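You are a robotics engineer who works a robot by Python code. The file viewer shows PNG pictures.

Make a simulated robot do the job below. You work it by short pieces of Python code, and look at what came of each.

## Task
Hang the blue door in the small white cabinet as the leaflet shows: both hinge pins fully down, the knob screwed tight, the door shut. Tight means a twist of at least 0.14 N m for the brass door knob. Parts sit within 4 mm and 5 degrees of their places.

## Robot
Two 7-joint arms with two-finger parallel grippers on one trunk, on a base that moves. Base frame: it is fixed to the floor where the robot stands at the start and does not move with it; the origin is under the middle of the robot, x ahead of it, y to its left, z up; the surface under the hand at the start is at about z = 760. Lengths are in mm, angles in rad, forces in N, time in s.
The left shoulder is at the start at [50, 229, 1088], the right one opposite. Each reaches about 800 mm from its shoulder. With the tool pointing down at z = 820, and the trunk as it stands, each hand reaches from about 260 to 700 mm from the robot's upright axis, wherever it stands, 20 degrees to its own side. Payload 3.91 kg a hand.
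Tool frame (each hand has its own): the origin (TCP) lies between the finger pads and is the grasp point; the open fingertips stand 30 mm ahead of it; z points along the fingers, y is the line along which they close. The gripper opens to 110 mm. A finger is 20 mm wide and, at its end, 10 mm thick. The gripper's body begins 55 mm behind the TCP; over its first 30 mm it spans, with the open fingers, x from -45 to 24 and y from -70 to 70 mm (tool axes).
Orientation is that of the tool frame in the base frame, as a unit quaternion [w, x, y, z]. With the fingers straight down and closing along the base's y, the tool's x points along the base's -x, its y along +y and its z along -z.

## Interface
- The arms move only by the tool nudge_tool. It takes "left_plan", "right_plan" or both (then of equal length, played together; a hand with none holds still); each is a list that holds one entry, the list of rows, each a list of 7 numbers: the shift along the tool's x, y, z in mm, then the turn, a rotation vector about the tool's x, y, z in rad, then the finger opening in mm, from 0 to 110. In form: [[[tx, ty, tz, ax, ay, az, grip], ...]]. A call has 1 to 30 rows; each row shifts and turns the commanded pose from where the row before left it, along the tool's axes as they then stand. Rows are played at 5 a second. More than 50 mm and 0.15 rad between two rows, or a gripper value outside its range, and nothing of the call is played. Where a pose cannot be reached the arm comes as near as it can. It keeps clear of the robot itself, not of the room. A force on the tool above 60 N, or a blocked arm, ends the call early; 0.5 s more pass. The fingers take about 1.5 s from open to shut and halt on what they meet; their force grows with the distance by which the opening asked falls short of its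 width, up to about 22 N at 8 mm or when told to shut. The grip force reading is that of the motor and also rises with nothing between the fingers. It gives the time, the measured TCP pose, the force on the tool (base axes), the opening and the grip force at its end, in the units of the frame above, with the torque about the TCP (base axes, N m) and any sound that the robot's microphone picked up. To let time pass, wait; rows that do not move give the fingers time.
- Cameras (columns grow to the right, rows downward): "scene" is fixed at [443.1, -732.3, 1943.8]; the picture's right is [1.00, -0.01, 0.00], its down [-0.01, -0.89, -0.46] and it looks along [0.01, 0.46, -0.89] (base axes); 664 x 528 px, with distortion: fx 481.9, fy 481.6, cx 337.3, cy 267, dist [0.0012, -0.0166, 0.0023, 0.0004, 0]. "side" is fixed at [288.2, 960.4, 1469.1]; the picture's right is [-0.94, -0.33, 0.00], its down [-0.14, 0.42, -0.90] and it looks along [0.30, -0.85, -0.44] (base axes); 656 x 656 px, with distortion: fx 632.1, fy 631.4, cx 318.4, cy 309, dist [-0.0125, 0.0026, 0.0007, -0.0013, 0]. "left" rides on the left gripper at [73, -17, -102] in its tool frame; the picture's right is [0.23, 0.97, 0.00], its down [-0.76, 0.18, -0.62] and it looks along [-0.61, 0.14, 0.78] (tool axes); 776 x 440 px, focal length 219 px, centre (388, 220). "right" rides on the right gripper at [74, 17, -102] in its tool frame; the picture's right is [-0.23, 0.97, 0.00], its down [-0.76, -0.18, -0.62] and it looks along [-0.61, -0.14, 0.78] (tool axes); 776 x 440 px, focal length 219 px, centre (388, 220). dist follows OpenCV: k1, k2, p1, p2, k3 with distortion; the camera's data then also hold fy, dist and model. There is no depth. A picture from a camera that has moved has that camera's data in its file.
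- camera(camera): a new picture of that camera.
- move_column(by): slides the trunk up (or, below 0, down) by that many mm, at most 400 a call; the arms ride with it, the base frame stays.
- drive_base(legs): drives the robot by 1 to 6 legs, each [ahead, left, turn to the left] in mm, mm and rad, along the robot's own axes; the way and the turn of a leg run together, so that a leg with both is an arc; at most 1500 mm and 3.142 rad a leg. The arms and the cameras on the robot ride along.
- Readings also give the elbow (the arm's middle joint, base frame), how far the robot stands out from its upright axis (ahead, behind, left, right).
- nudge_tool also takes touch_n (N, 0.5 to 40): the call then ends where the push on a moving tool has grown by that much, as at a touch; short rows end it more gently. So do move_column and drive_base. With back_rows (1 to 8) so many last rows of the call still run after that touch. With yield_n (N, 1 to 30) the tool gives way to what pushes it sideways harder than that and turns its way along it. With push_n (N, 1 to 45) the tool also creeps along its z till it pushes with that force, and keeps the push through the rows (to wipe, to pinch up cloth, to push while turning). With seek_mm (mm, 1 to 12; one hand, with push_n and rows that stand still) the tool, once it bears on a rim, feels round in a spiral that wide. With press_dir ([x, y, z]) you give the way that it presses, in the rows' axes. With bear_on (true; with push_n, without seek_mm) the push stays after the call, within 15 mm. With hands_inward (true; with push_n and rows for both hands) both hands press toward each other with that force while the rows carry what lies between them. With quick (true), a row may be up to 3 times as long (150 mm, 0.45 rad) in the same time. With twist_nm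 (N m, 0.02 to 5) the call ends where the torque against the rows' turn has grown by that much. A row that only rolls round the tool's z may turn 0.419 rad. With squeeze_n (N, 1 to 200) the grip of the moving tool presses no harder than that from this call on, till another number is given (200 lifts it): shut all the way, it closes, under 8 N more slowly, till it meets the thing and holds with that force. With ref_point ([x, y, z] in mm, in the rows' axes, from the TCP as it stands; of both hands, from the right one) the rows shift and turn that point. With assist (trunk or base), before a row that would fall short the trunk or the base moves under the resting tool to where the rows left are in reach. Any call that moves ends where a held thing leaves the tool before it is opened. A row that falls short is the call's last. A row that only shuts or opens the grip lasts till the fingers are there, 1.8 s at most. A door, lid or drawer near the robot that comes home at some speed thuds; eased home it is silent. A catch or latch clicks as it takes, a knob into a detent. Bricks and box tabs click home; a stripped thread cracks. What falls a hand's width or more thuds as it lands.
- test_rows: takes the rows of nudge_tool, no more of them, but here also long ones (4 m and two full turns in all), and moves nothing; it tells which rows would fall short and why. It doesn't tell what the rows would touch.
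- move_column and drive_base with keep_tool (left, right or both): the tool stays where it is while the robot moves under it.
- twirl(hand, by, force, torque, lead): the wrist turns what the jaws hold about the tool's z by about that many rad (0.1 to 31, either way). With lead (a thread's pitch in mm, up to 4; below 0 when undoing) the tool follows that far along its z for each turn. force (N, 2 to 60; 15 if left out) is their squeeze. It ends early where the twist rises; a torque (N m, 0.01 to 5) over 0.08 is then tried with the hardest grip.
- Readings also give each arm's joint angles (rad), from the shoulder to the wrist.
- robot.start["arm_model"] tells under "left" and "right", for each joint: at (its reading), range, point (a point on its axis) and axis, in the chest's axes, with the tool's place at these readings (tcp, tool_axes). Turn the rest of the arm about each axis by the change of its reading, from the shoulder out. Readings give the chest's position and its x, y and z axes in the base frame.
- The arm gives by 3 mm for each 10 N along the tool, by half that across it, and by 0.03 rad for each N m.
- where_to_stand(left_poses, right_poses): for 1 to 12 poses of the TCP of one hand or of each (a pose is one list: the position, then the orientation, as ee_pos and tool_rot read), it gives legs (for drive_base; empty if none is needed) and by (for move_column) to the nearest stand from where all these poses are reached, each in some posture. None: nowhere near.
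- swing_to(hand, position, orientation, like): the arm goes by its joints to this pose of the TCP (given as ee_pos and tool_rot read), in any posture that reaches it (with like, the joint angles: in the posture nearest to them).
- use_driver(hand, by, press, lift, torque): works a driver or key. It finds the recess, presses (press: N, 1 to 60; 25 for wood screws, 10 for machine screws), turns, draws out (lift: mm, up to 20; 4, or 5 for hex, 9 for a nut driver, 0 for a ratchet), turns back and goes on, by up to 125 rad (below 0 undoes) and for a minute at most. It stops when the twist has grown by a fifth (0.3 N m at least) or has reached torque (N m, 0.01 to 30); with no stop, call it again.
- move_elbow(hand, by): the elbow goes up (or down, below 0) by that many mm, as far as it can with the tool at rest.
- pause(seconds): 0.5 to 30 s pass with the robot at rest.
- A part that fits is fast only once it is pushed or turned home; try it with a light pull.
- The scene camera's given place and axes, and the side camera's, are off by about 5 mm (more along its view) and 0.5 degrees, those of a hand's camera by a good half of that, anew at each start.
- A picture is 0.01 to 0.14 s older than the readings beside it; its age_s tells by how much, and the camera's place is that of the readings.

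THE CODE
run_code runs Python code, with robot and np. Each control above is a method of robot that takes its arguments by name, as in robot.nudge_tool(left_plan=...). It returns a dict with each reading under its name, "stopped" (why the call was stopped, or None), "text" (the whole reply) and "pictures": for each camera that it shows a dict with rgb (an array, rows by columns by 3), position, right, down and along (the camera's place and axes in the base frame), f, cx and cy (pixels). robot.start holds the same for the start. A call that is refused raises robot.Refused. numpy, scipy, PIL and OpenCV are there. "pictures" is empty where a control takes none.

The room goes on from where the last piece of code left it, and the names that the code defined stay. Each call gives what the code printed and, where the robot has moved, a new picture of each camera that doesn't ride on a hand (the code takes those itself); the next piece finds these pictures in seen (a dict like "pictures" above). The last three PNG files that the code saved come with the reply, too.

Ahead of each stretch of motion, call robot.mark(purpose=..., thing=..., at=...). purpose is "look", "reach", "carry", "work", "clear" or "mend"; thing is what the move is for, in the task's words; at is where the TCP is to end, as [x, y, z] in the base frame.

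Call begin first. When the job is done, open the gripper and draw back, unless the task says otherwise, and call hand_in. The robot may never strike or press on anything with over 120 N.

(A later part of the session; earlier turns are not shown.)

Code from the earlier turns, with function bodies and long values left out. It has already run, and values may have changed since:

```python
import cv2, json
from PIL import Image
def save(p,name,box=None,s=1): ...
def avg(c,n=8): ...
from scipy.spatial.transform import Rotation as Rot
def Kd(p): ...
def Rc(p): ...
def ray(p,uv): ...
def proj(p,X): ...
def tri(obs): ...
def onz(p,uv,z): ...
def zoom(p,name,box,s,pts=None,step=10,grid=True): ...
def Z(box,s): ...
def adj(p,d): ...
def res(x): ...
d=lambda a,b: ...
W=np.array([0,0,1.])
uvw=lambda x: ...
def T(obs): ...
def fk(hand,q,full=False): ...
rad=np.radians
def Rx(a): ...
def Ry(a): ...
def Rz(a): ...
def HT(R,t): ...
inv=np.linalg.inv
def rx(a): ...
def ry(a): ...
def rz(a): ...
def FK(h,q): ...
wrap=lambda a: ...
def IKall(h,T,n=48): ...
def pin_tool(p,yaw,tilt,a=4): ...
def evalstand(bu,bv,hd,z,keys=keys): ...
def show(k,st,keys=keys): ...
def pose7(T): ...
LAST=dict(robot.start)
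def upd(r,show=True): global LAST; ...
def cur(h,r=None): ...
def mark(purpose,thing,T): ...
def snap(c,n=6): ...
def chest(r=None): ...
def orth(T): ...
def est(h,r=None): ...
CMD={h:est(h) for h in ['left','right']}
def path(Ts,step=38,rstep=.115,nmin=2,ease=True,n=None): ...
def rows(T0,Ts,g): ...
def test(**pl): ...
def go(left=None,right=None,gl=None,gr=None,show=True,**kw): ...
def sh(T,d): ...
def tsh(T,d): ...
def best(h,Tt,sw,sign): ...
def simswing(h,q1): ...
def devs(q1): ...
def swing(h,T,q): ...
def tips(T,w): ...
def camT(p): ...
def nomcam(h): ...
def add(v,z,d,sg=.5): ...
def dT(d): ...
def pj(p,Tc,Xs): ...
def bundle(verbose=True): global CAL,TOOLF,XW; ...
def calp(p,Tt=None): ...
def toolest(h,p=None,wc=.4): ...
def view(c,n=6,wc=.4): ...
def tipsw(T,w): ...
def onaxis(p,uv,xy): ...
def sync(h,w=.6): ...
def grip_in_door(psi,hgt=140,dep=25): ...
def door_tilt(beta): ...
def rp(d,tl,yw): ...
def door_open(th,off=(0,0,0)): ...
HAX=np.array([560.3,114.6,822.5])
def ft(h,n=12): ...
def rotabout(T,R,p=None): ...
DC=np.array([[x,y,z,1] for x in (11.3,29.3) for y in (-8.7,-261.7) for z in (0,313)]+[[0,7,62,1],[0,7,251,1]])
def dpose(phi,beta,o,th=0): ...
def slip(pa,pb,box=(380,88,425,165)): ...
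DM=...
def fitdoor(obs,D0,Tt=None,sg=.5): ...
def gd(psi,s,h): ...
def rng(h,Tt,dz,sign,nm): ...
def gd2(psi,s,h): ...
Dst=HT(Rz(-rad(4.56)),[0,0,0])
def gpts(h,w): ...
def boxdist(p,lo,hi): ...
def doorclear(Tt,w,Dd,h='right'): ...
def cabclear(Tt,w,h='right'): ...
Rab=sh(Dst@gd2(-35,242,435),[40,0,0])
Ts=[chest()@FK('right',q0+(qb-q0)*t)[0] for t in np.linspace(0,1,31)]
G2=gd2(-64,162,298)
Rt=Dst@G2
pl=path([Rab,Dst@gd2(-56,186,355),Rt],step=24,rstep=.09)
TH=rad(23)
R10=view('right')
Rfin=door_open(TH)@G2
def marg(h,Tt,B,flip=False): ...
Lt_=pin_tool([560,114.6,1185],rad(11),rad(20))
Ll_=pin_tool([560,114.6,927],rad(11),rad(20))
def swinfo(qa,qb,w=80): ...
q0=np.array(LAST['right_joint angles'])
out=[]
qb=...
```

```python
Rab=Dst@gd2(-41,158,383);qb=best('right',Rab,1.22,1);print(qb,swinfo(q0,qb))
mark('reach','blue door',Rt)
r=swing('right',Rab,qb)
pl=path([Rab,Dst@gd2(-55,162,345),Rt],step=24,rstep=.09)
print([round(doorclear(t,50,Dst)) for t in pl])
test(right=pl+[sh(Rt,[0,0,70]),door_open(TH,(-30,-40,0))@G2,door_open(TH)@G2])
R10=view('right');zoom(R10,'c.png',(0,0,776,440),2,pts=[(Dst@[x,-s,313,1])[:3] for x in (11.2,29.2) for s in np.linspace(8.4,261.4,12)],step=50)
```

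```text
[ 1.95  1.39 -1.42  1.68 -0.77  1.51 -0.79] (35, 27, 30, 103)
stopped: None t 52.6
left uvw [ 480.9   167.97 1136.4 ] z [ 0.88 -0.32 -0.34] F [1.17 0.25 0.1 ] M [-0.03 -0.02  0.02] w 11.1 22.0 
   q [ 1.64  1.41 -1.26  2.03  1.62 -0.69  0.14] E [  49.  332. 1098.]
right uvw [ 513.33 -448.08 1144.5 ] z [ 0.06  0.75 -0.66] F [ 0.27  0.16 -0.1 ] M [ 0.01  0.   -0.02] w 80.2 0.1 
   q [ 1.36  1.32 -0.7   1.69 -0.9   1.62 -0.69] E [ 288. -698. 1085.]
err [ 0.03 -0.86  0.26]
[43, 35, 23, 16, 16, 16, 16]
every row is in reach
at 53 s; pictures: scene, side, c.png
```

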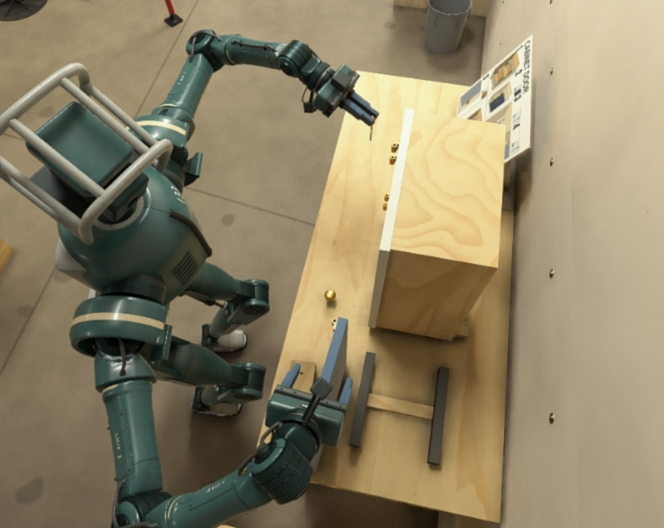

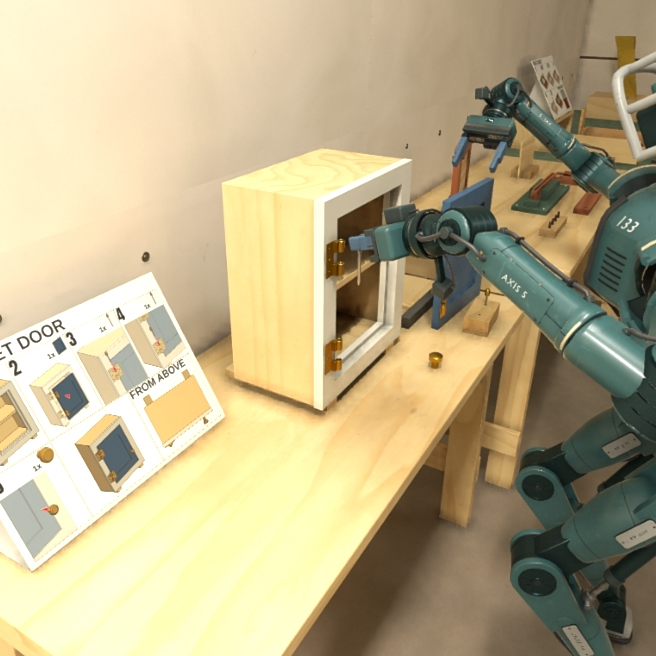

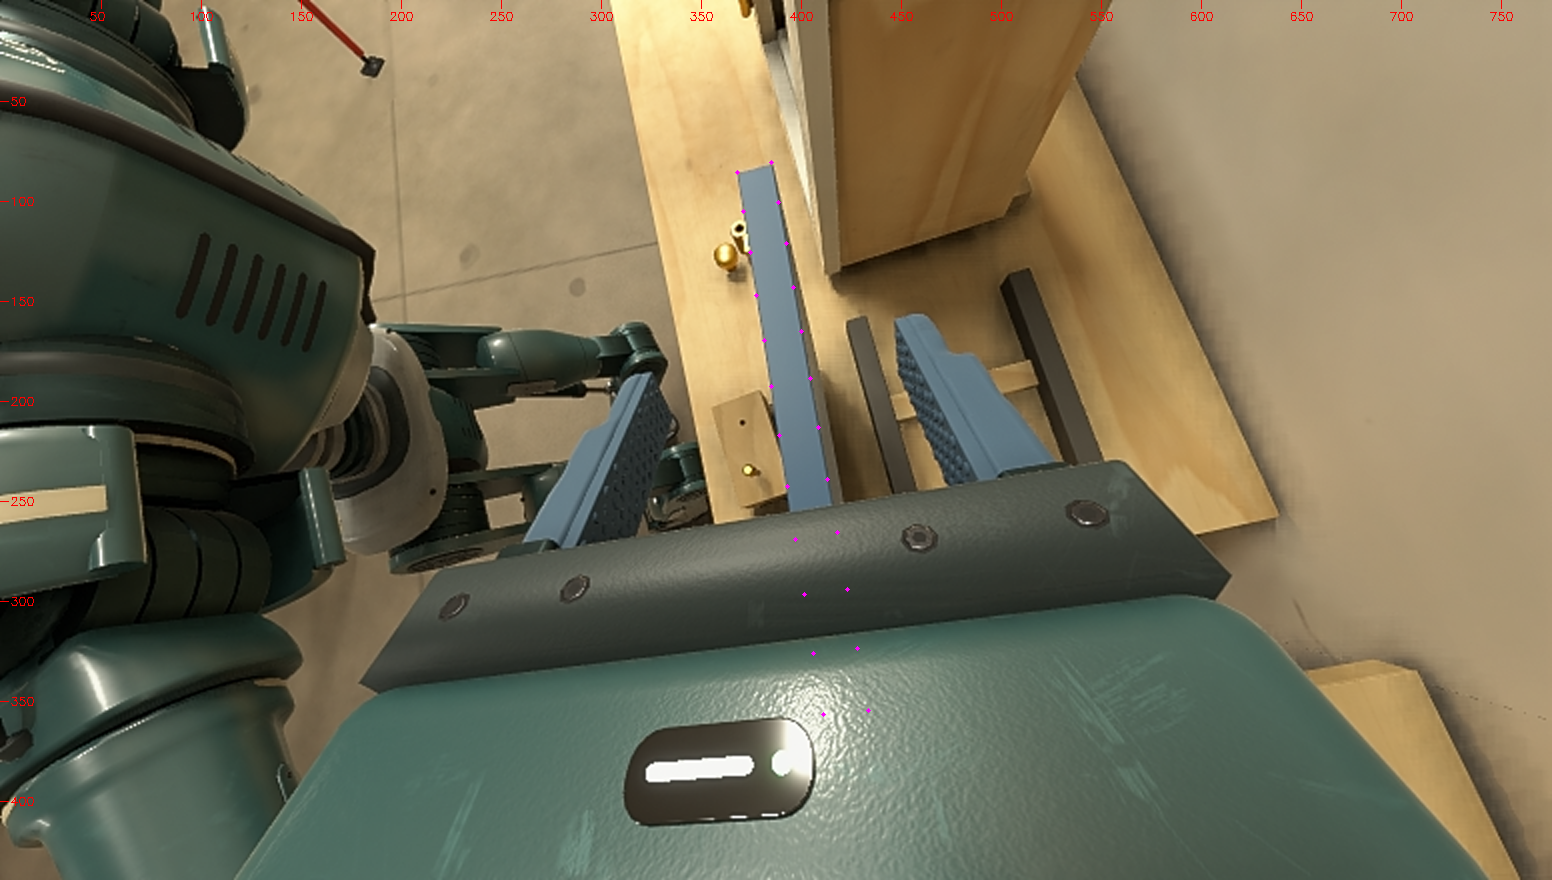

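```python
r=go(right=pl,gr=np.linspace(76,42,len(pl)))
rt=test(right=[sh(Rt,[0,0,70]),door_open(TH,(-30,-40,0))@G2,door_open(TH)@G2])
if 'every row' in rt['text'] and LAST['right_joint angles'][1]<1.55 and not r['stopped']:
    r=go(right=[Rt],gr=0)
R11=view('right');zoom(R11,'c.png',(0,0,776,440),2,pts=[(Dst@[x,-s,313,1])[:3] for x in (11.2,29.2) for s in np.linspace(8.4,261.4,12)],step=50)
```

```text
stopped: None t 54.4
left uvw [ 480.9   167.97 1136.4 ] z [ 0.88 -0.32 -0.34] F [-0.18 -0.14  0.7 ] M [ 0.   -0.02  0.03] w 11.1 22.3 
   q [ 1.64  1.41 -1.26  2.03  1.62 -0.69  0.14] E [  49.  332. 1098.]
right uvw [ 513.4  -449.39 1058.7 ] z [ 0.04  0.44 -0.9 ] F [-0.29 -0.06 -0.4 ] M [-0.02 -0.01  0.02] w 41.9 0.1 
   q [ 1.33  1.28 -0.81  1.82 -1.2   1.75 -0.65] E [ 298. -689. 1076.]
right joints allow a turn about the tool's z of: [3.665, -2.443]
right meas-cmd [ 0.61  1.34 -0.27] [ 0.01 -0.1  -0.08]
every row is in reach
stopped: None t 55.1
left uvw [ 480.9   167.97 1136.3 ] z [ 0.88 -0.32 -0.34] F [-0.53 -0.42 -0.8 ] M [-0.    0.02  0.04] w 11.1 22.2 
   q [ 1.64  1.41 -1.26  2.03  1.62 -0.69  0.14] E [  49.  332. 1098.]
right uvw [ 513.42 -449.49 1058.5 ] z [ 0.04  0.44 -0.9 ] F [ 0.17  0.65 -0.1 ] M [0.03 0.03 0.  ] w 18.8 22.0 
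   q [ 1.33  1.28 -0.81  1.82 -1.2   1.75 -0.64] E [ 298. -689. 1076.]
right joints allow a turn about the tool's z of: [3.665, -2.443]
right meas-cmd [ 0.61  1.17 -0.67] [ 0.1   0.   -0.15]
at 55 s; pictures: scene, side, c.png
```

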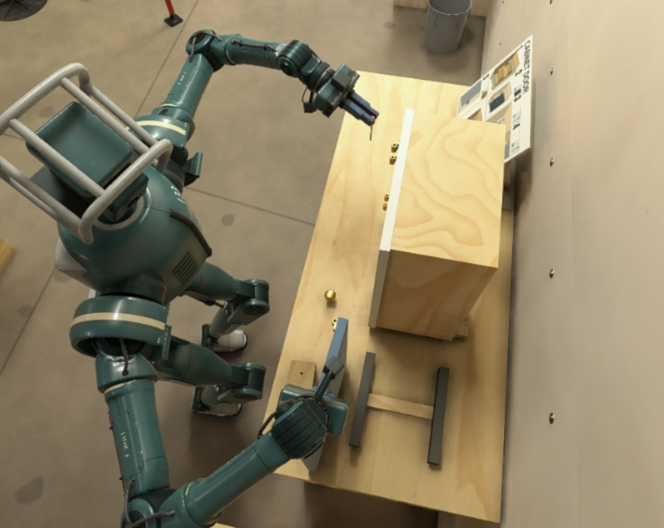

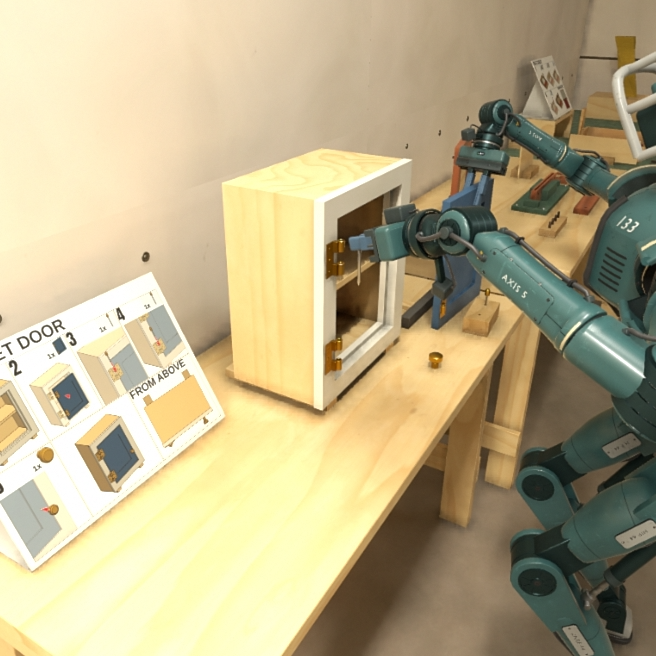

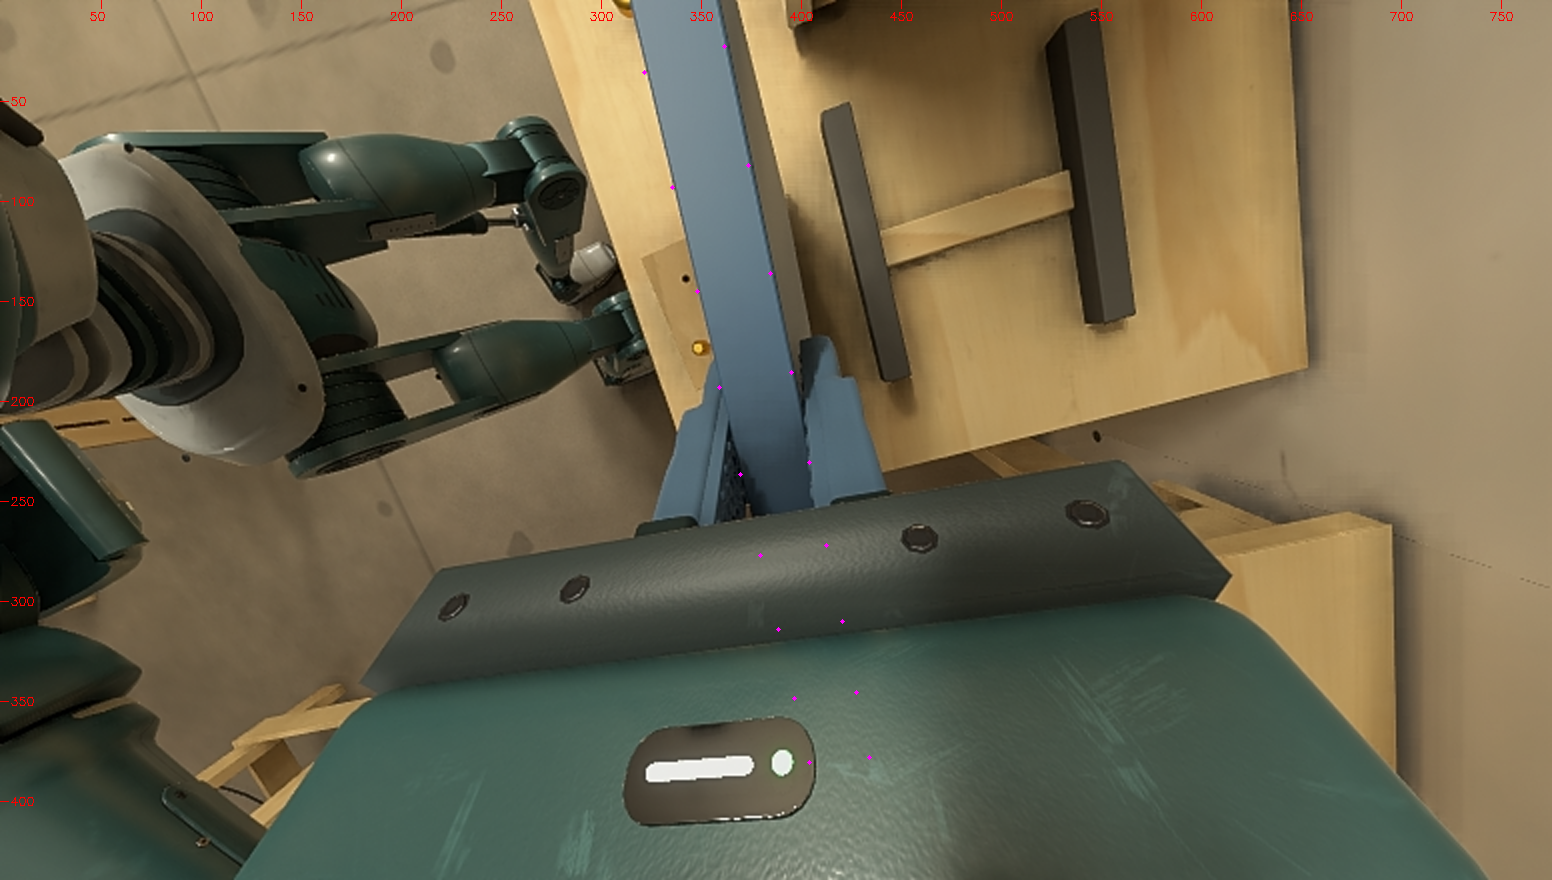

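```python
G2=inv(Dst)@toolest('right',R11['raw'],.2)
def dp(o,th): return HT(Rz(-rad(th)),o)
G2c=inv(Dst)@CMD['right']
Dpre=door_open(TH,(-20,-20,0))
pl=path([CMD['right'],dp([506,-275,800],5)@G2c,dp([510,-170,825],8)@G2c,dp([524,0,824],18)@G2c,Dpre@G2c],step=27)
print(len(pl),[round(cabclear(t,19)) for t in pl]);print([ (DC@(t@inv(G2)).T)[:,0].max().round() for t in pl])
rt=test(right=pl)
if 'every row' in rt['text']:
    mark('carry','blue door',door_open(TH)@G2)
    r=go(right=pl+[pl[-1]]*2)
    R12=view('right',wc=.15);L6=view('left',wc=.05);D12=view('side');S12=view('scene')
    Dn=R12['T']@inv(G2);pp=[(Dn@np.r_[v,1])[:3] for v in DM.values()]
    zoom(L6,'a.png',(250,0,440,220),6,pts=pp+[XW['H1'],XW['H1b'],XW['OTL']])
    zoom(D12,'b.png',(300,170,460,410),5,pts=pp)
    zoom(L6,'c.png',(0,0,776,440),2,pts=pp,step=50)
```

```text
18 [216, 214, 206, 188, 165, 139, 114, 92, 71, 55, 45, 26, 21, 22, 22, 22, 21, 21]
[np.float64(534.0), np.float64(534.0), np.float64(534.0), np.float64(534.0), np.float64(535.0), np.float64(536.0), np.float64(537.0), np.float64(538.0), np.float64(539.0), np.float64(541.0), np.float64(542.0), np.float64(545.0), np.float64(547.0), np.float64(551.0), np.float64(554.0), np.float64(558.0), np.float64(561.0), np.float64(563.0)]
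every row is in reach
stopped: None t 59.4
left uvw [ 481.37  168.17 1136.  ] z [ 0.88 -0.32 -0.34] F [ 0.58  1.14 -0.1 ] M [-0.02 -0.    0.02] w 11.1 21.8 
   q [ 1.64  1.41 -1.26  2.03  1.62 -0.69  0.14] E [  49.  334. 1100.]
right uvw [ 495.5  -63.8 1120.2] z [ 0.17  0.4  -0.9 ] F [ 0.25 -1.17 -7.2 ] M [-0.16  0.11  0.01] w 18.8 22.2 
   q [ 1.75  0.2  -1.14  1.49 -1.59  1.62  0.35] E [ 444. -403. 1153.]
right joints allow a turn about the tool's z of: [2.618, -3.316]
right meas-cmd [-0.08 -0.91 -0.23] [-0.38  0.19  0.24]
at 59 s; pictures: scene, side, a.png, b.png, c.png
```

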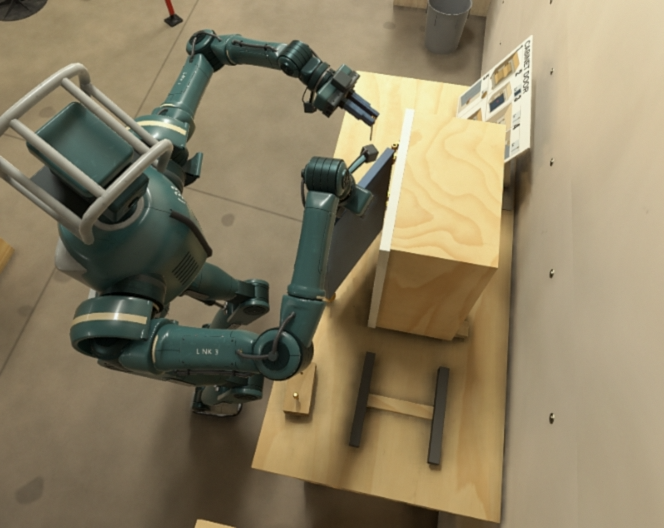

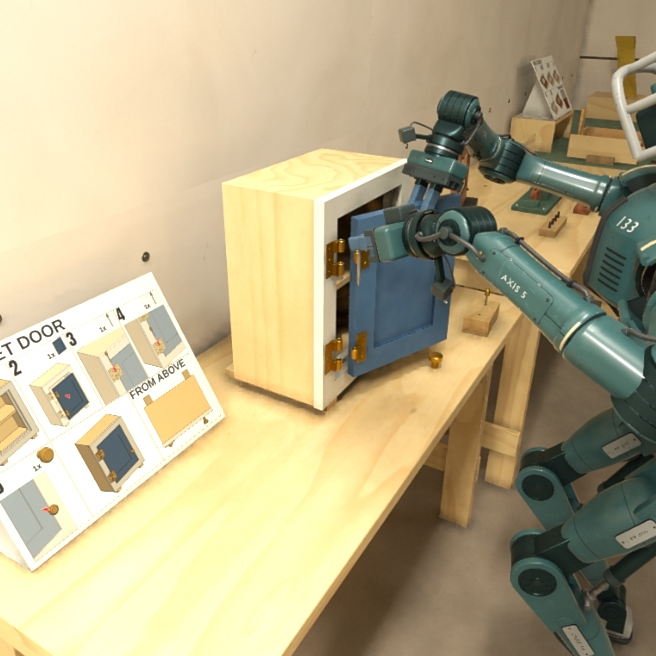

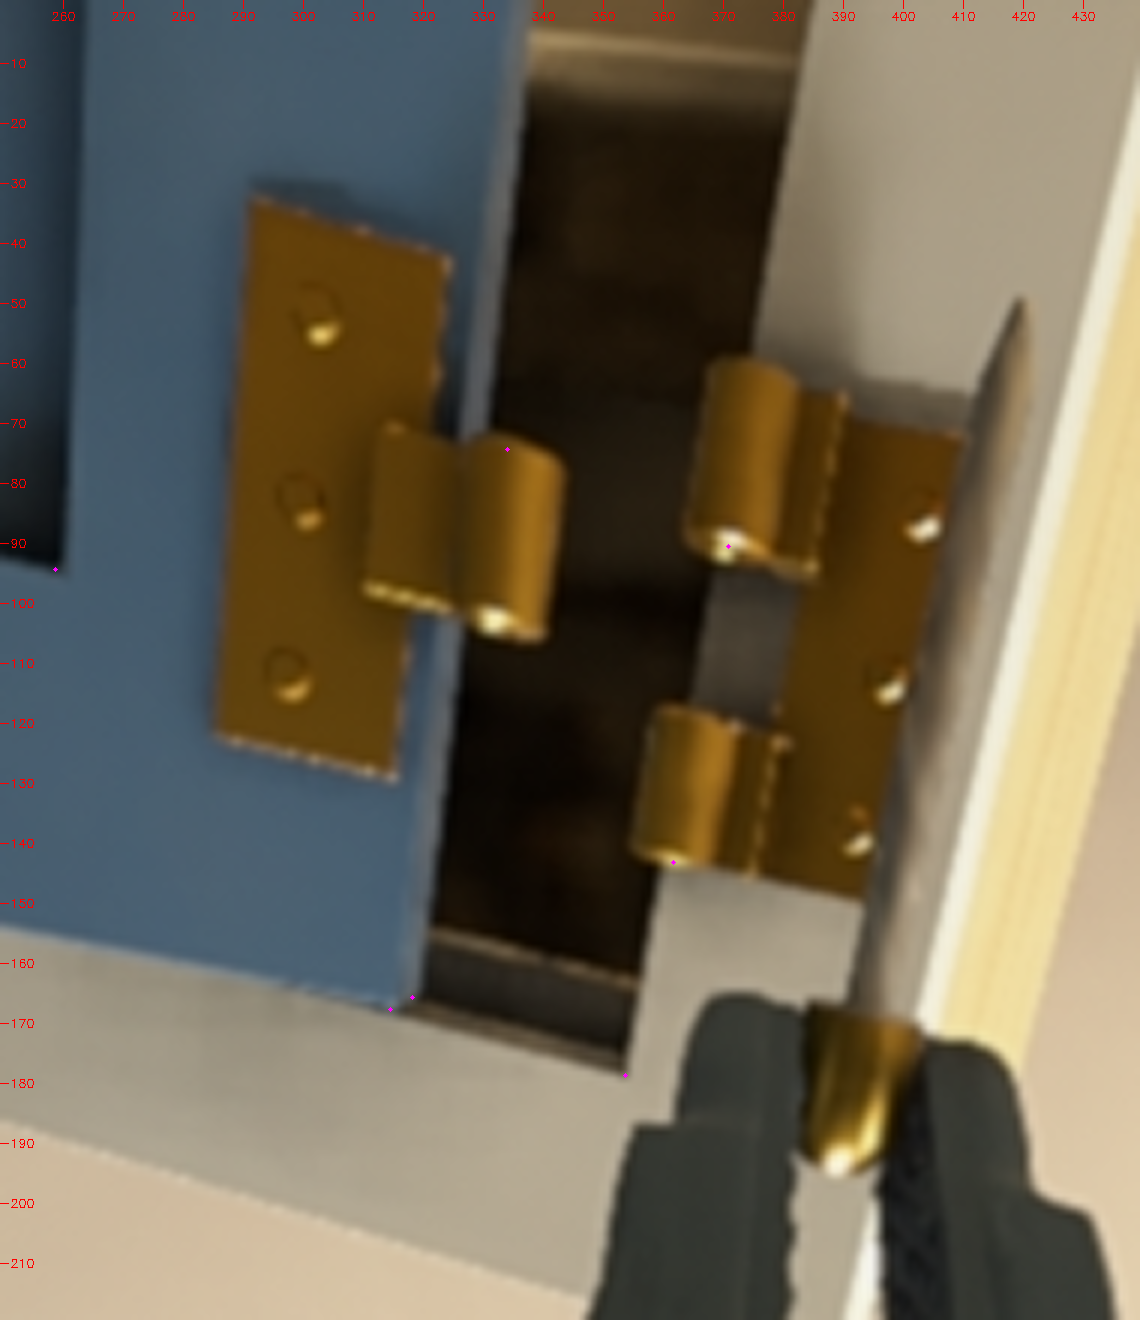

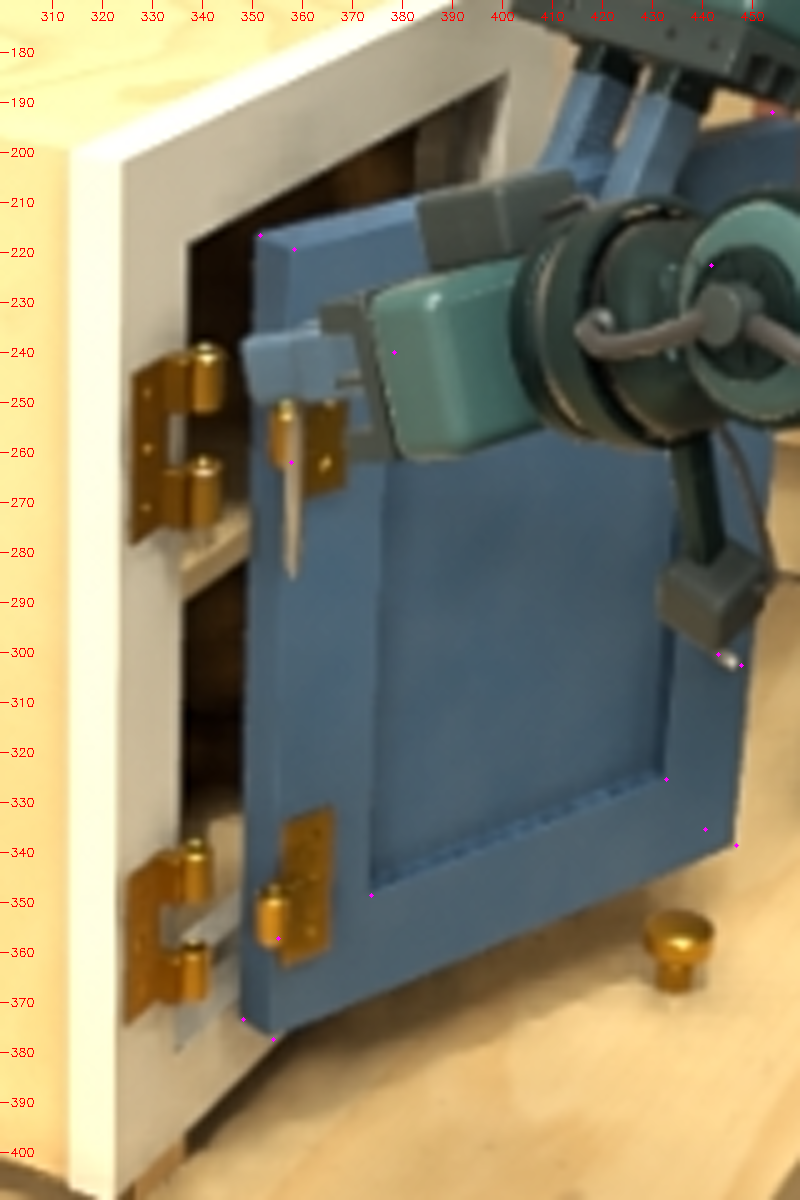

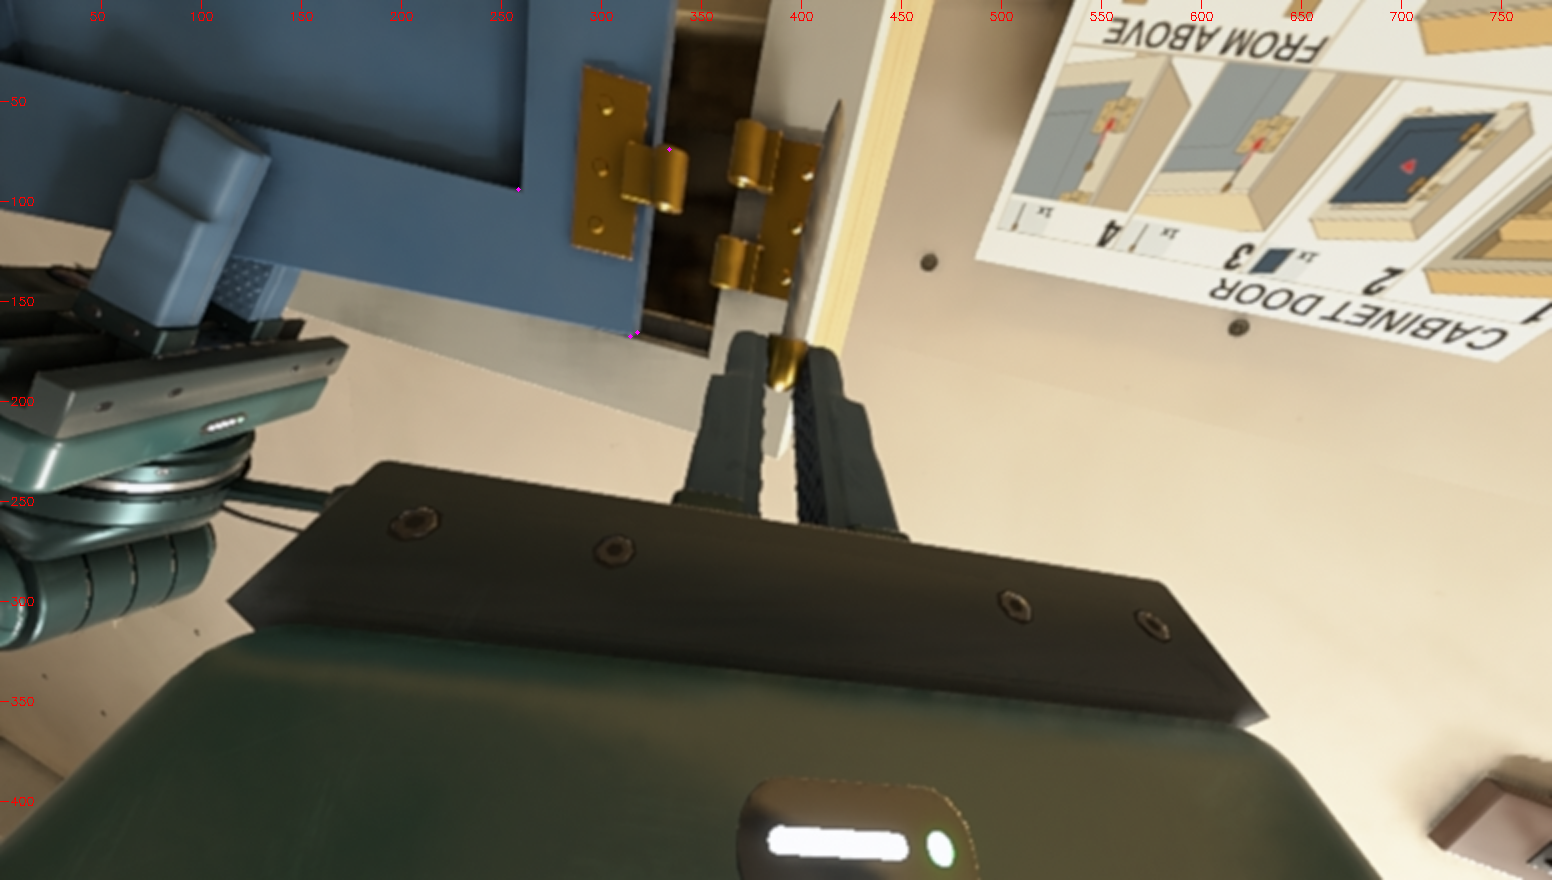

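```python
def rect(p,xy,z0,z1,half=30,s=10,marks=(-6.5,6.5),gain=1.):
    d=np.array([xy[0],xy[1]])-p['position'][:2];d/=np.linalg.norm(d);rt=np.array([d[1],-d[0],0])
    a=(np.arange(int(2*half*s))+.5)/s-half;zz=z1-(np.arange(int((z1-z0)*s))+.5)/s
    A_,Z_=np.meshgrid(a,zz);Xs=np.array([xy[0],xy[1],0])+A_[...,None]*rt+Z_[...,None]*W
    uv=pj(p,HT(Rc(p).T,p['position']),Xs.reshape(-1,3)).reshape(*A_.shape,2).astype(np.float32)
    im=cv2.remap(p['rgb'],uv[...,0],uv[...,1],cv2.INTER_CUBIC);im=np.clip(im*gain,0,255).astype(np.uint8).copy()
    for z in range(int(np.ceil(z0)),int(z1)+1):
        y=int((z1-z)*s);cv2.line(im,(0,y),(14 if z%5==0 else 6,y),(255,0,0),1)
        if z%5==0: cv2.putText(im,str(z),(16,y+4),0,.42,(255,0,0),1)
    for m in marks:
        x=int((m+half)*s);im[::6,x]=(0,255,255)
    im[::6,int(half*s)]=(255,0,255)
    return im
def cat(ims,name): Image.fromarray(np.hstack(ims)).save(name)
k1=(Dn@[0,0,251,1])[:3];k2=(Dn@[0,0,62,1])[:3];print(k1,k2,np.degrees(Rot.from_matrix(Dn[:3,:3]@Rz(TH)).as_rotvec()))
cat([rect(L6,HAX,1035,1145,30,10,gain=1.4),rect(L6,k1,1035,1145,35,10,gain=1.4)],'a.png')
cat([rect(D12,HAX,805,930,22,8),rect(D12,k2,805,930,22,8),rect(D12,HAX,1020,1145,22,8),rect(D12,k1,1020,1145,22,8)],'b.png')
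```

```text
[ 538.58   92.93 1072.35] [538.01  91.85 883.36] [-0.33  0.18  0.23]
at 59 s; pictures: a.png, b.png
```

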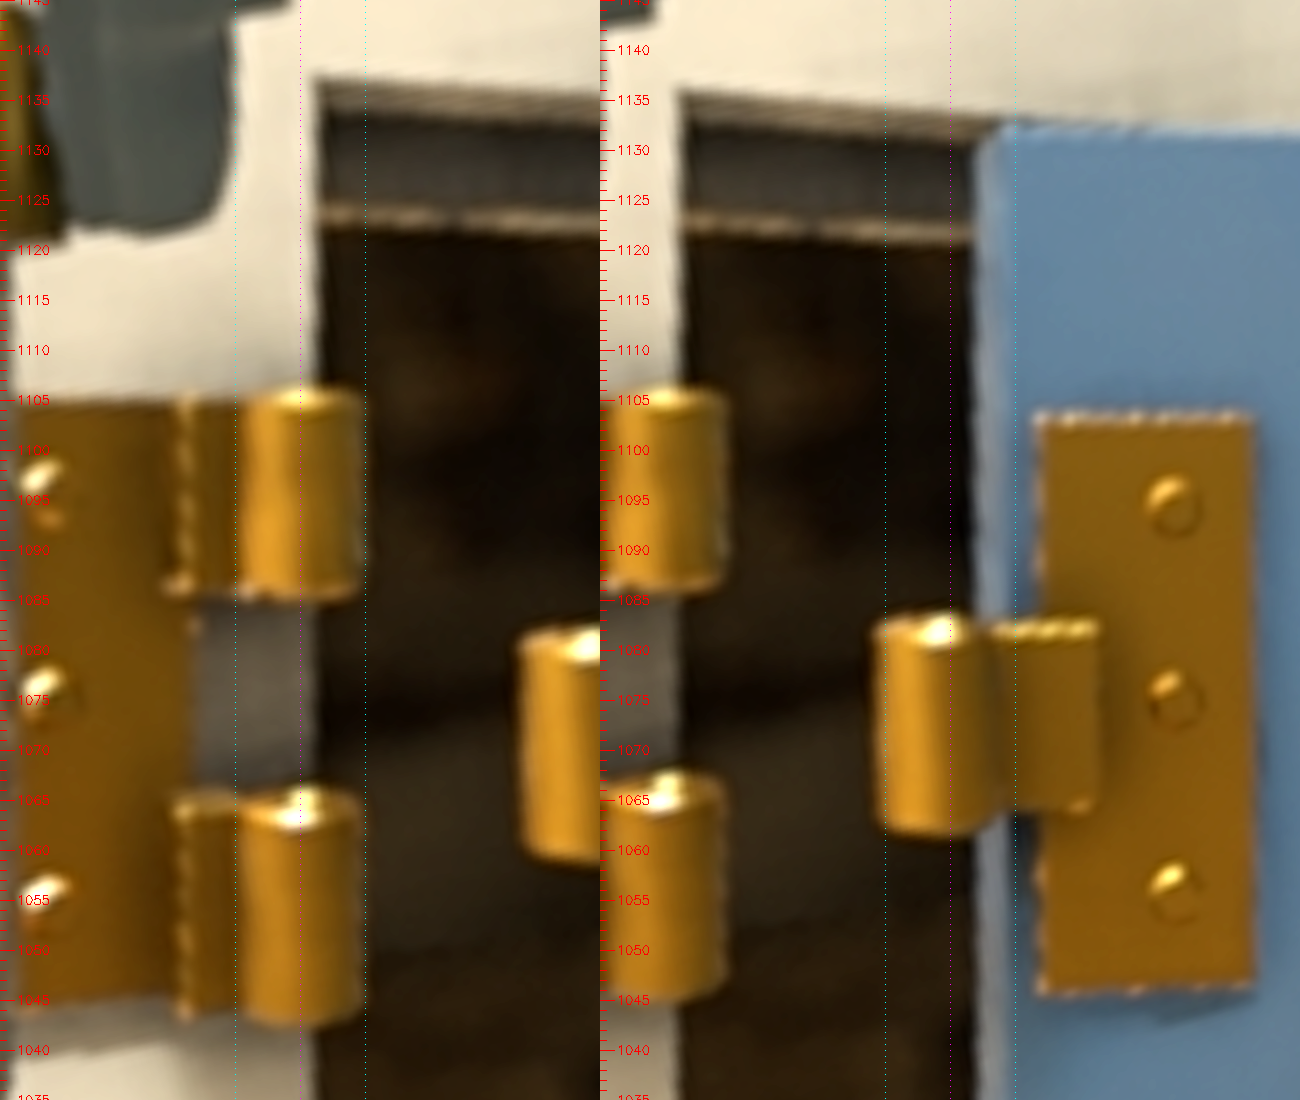

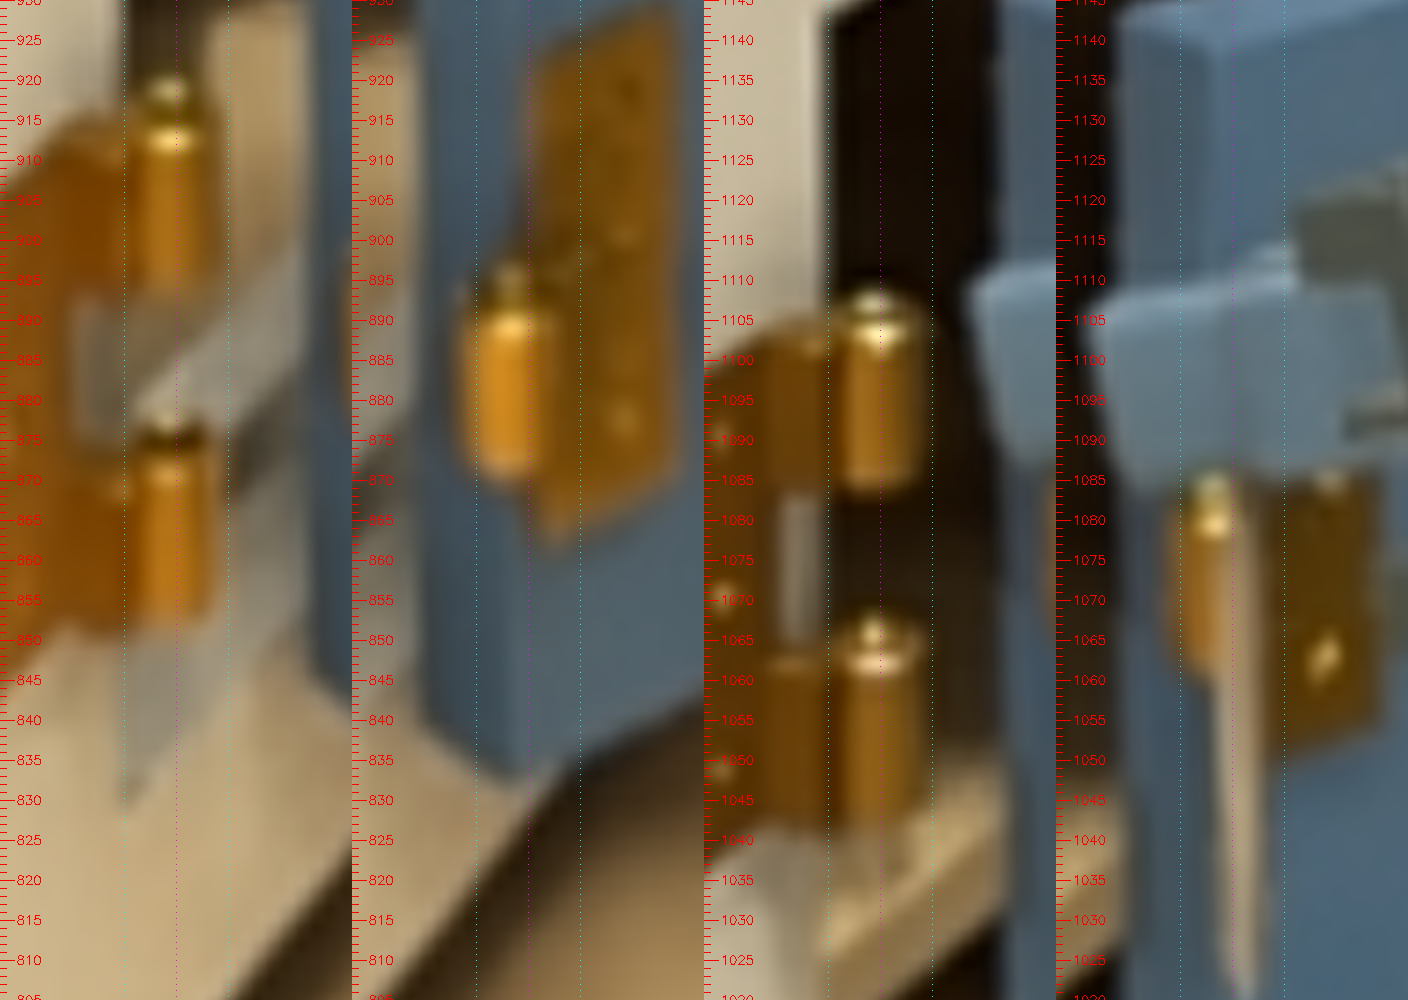

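```python
KOFF=Rz(TH)@np.array([2.28,.83,0.5])
G2=inv(Dn@HT(np.eye(3),KOFF))@R12['T']
k1=np.array([540.9,93.8,1072.85])
def dlook(n=8):
    global Rv,Lv,Dv,Dn
    Rv=view('right',2,wc=.1);Lv=view('left',n,wc=.05);Dv=view('side',n);Dn=Rv['T']@inv(G2)
    a=(Dn@[0,0,251,1])[:3];b=(Dn@[0,0,62,1])[:3];print('K1',a,'K2',b,np.degrees(Rot.from_matrix(Dn[:3,:3]@Rz(TH)).as_rotvec()));return a,b
tgt=sh(rotabout(CMD['right'],Rot.from_rotvec(rad(np.array([.4,-.36,0]))).as_matrix(),k1),[7.5,11,2.05])
r=go(right=path([CMD['right'],tgt],n=3))
k1,k2=dlook()
cat([rect(Lv,HAX,1035,1145,30,10,gain=1.4,marks=(-6,6)),rect(Lv,k1,1035,1145,35,10,gain=1.4,marks=(-6,6))],'a.png')
cat([rect(Dv,HAX,805,930,22,8),rect(Dv,k2,805,930,22,8),rect(Dv,HAX,1020,1145,22,8),rect(Dv,k1,1020,1145,22,8)],'b.png')
```

```text
stopped: None t 60.4
left uvw [ 481.57  169.65 1136.  ] z [ 0.88 -0.32 -0.34] F [ 0.02 -0.1  -0.2 ] M [0.01 0.04 0.  ] w 11.1 21.6 
   q [ 1.64  1.41 -1.26  2.03  1.62 -0.69  0.14] E [  49.  334. 1100.]
right uvw [ 502.09  -51.88 1120.7 ] z [ 0.18  0.41 -0.9 ] F [ 0.52  0.93 -7.4 ] M [-0.19  0.08 -0.01] w 18.8 22.2 
   q [ 1.76  0.16 -1.15  1.44 -1.6   1.61  0.33] E [ 440. -395. 1152.]
right joints allow a turn about the tool's z of: [2.618, -3.316]
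right meas-cmd [-0.84  0.08 -0.21] [-0.32  0.03  0.12]
K1 [ 547.96  105.72 1075.37] K2 [549.   106.09 886.37] [ 0.11 -0.32  0.2 ]
at 60 s; pictures: scene, side, a.png, b.png
```

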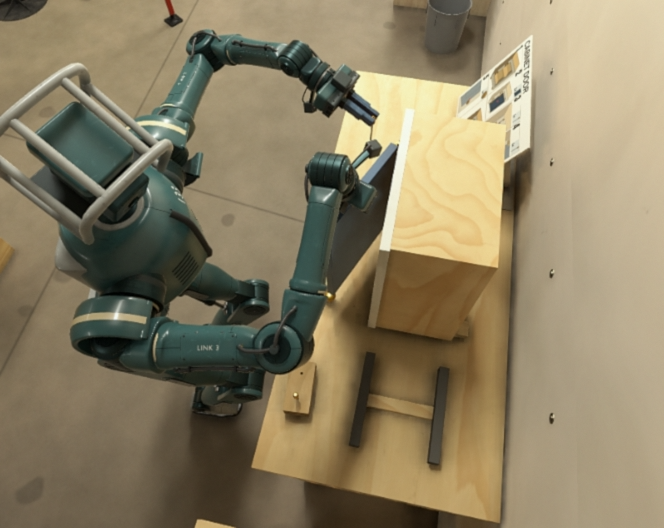

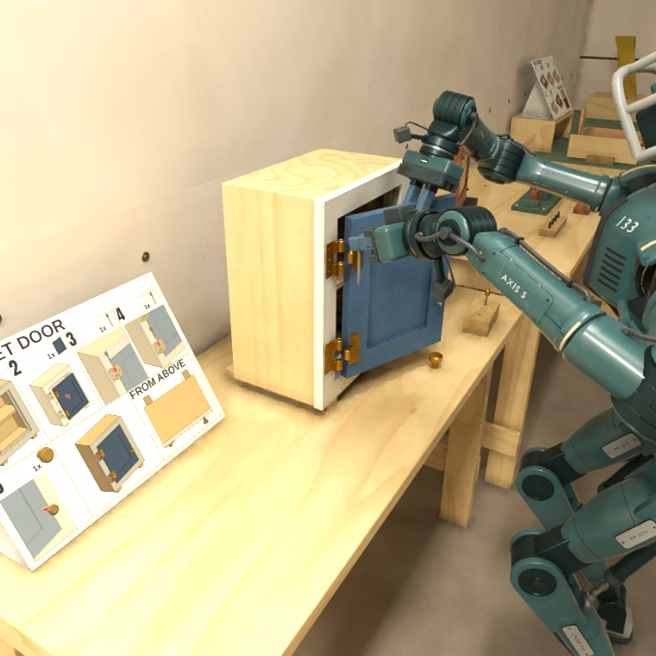

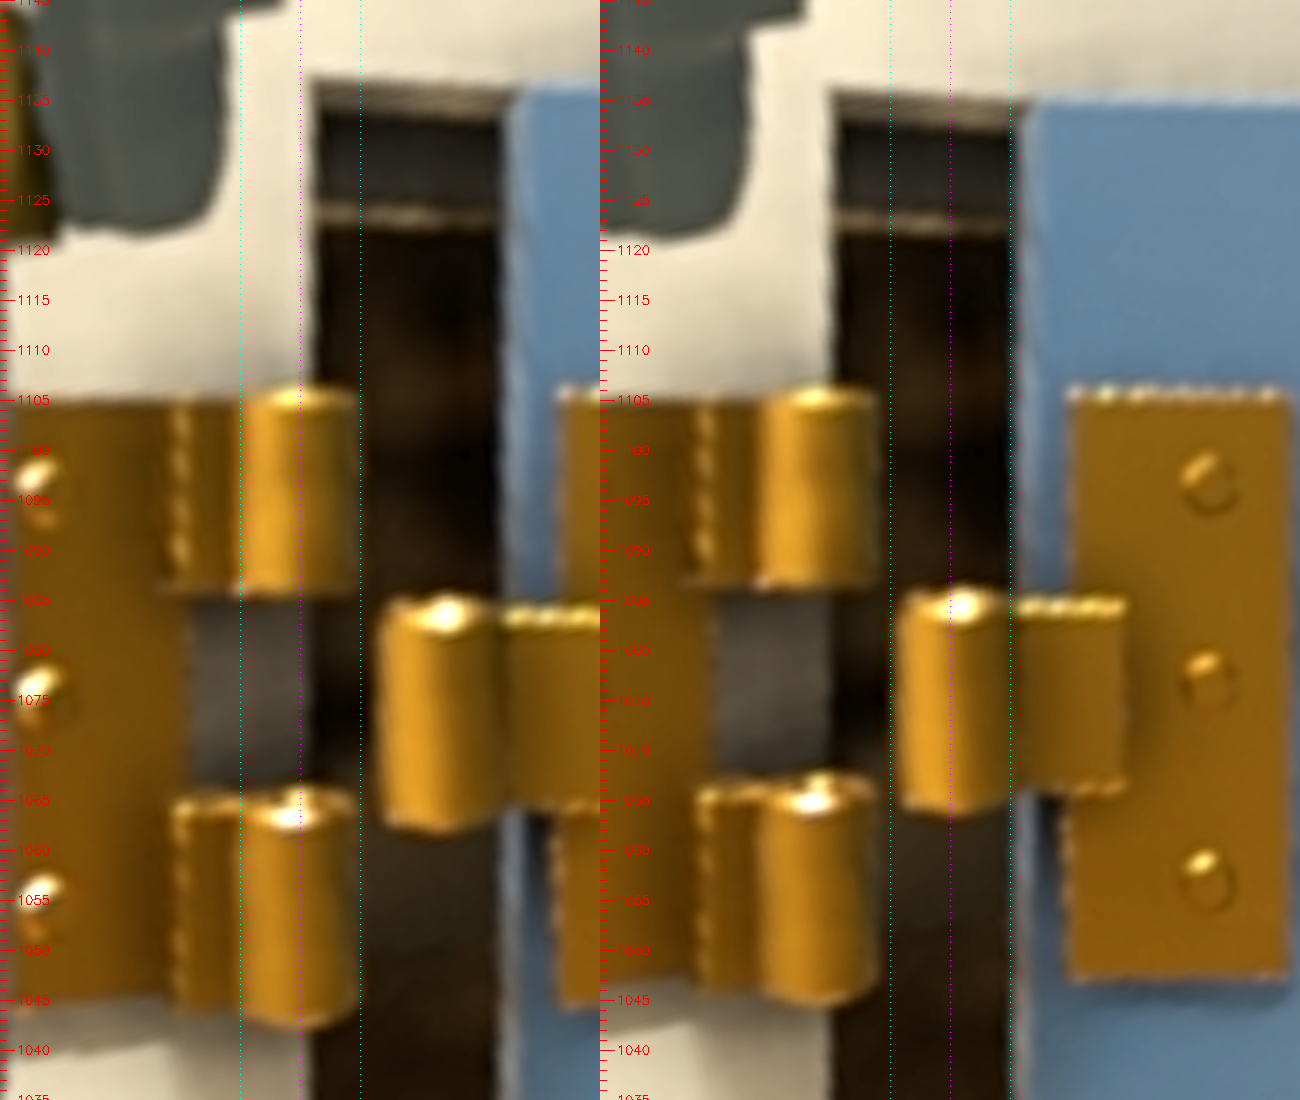

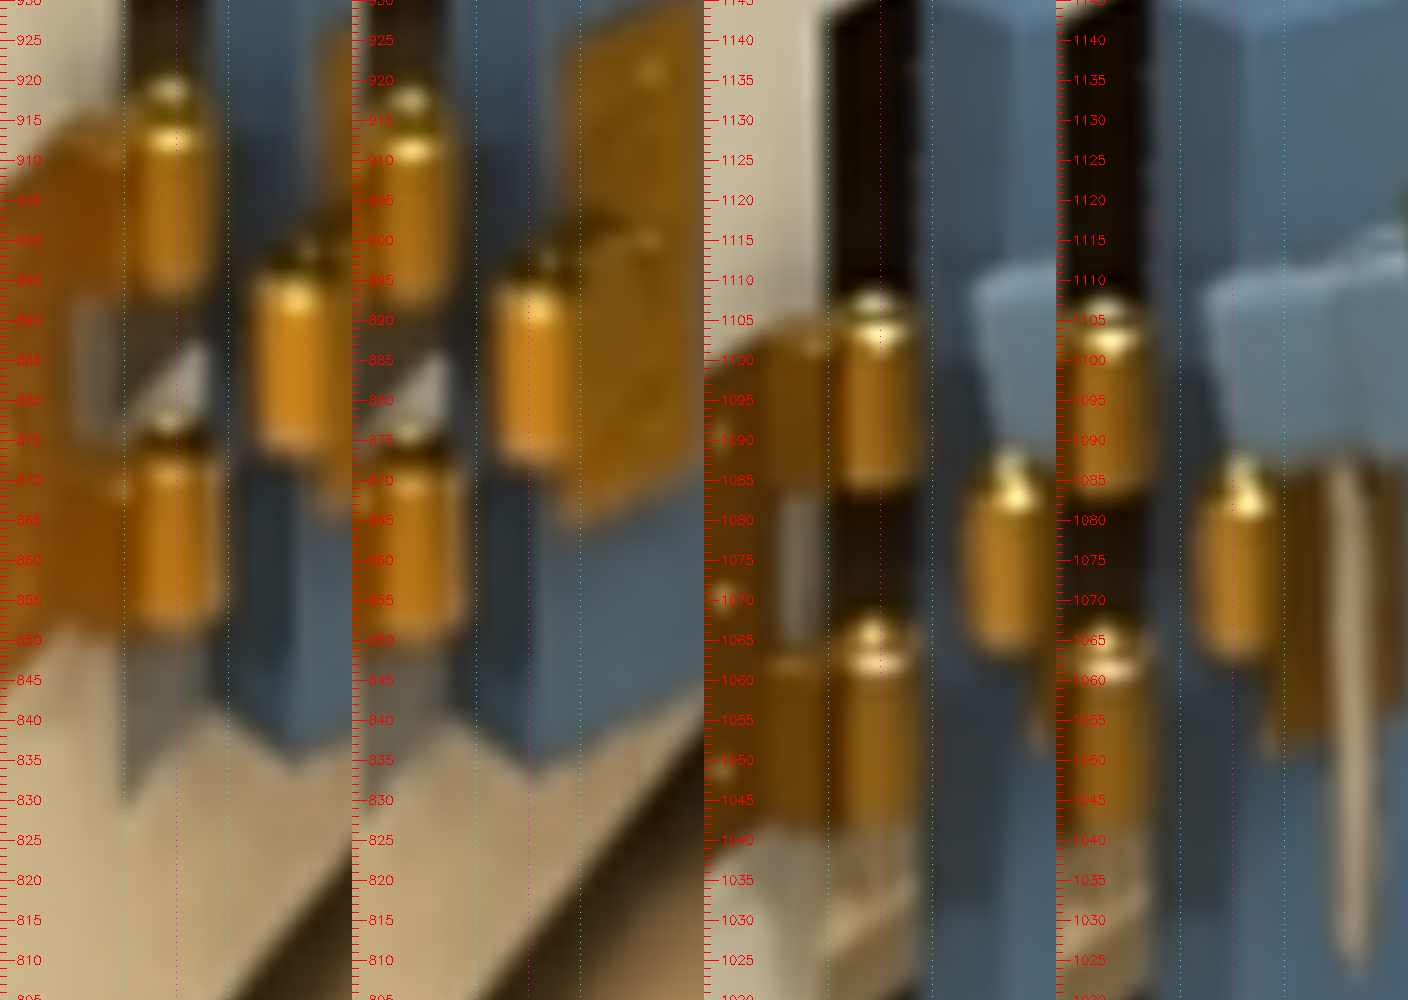

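```python
tgt=sh(CMD['right'],[12.4,10.2,-.1])
mark('carry','blue door',tgt)
r=go(right=path([CMD['right'],tgt],n=6)+[tgt]*2,touch_n=3)
k1,k2=dlook()
cat([rect(Lv,HAX,1035,1145,30,10,gain=1.4,marks=(-6,6))],'a.png')
cat([rect(Dv,HAX,805,930,30,8),rect(Dv,HAX,1020,1145,30,8)],'b.png')
```

```text
stopped: None t 62.2
left uvw [ 481.71  169.47 1136.  ] z [ 0.88 -0.32 -0.34] F [1.02 0.01 0.  ] M [-0.    0.01  0.03] w 11.1 21.9 
   q [ 1.64  1.41 -1.26  2.03  1.62 -0.69  0.14] E [  49.  334. 1100.]
right uvw [ 516.07  -40.66 1120.8 ] z [ 0.17  0.41 -0.9 ] F [-0.58 -0.63 -8.1 ] M [-0.19  0.09 -0.03] w 18.8 21.9 
   q [ 1.76  0.13 -1.16  1.35 -1.61  1.6   0.28] E [ 439. -383. 1155.]
right joints allow a turn about the tool's z of: [2.618, -3.142]
right meas-cmd [0.66 0.88 0.01] [-0.24  0.1   0.15]
K1 [ 561.61  116.27 1075.82] K2 [562.46 116.86 886.82] [ 0.18 -0.26  0.22]
at 62 s; pictures: scene, side, a.png, b.png
```

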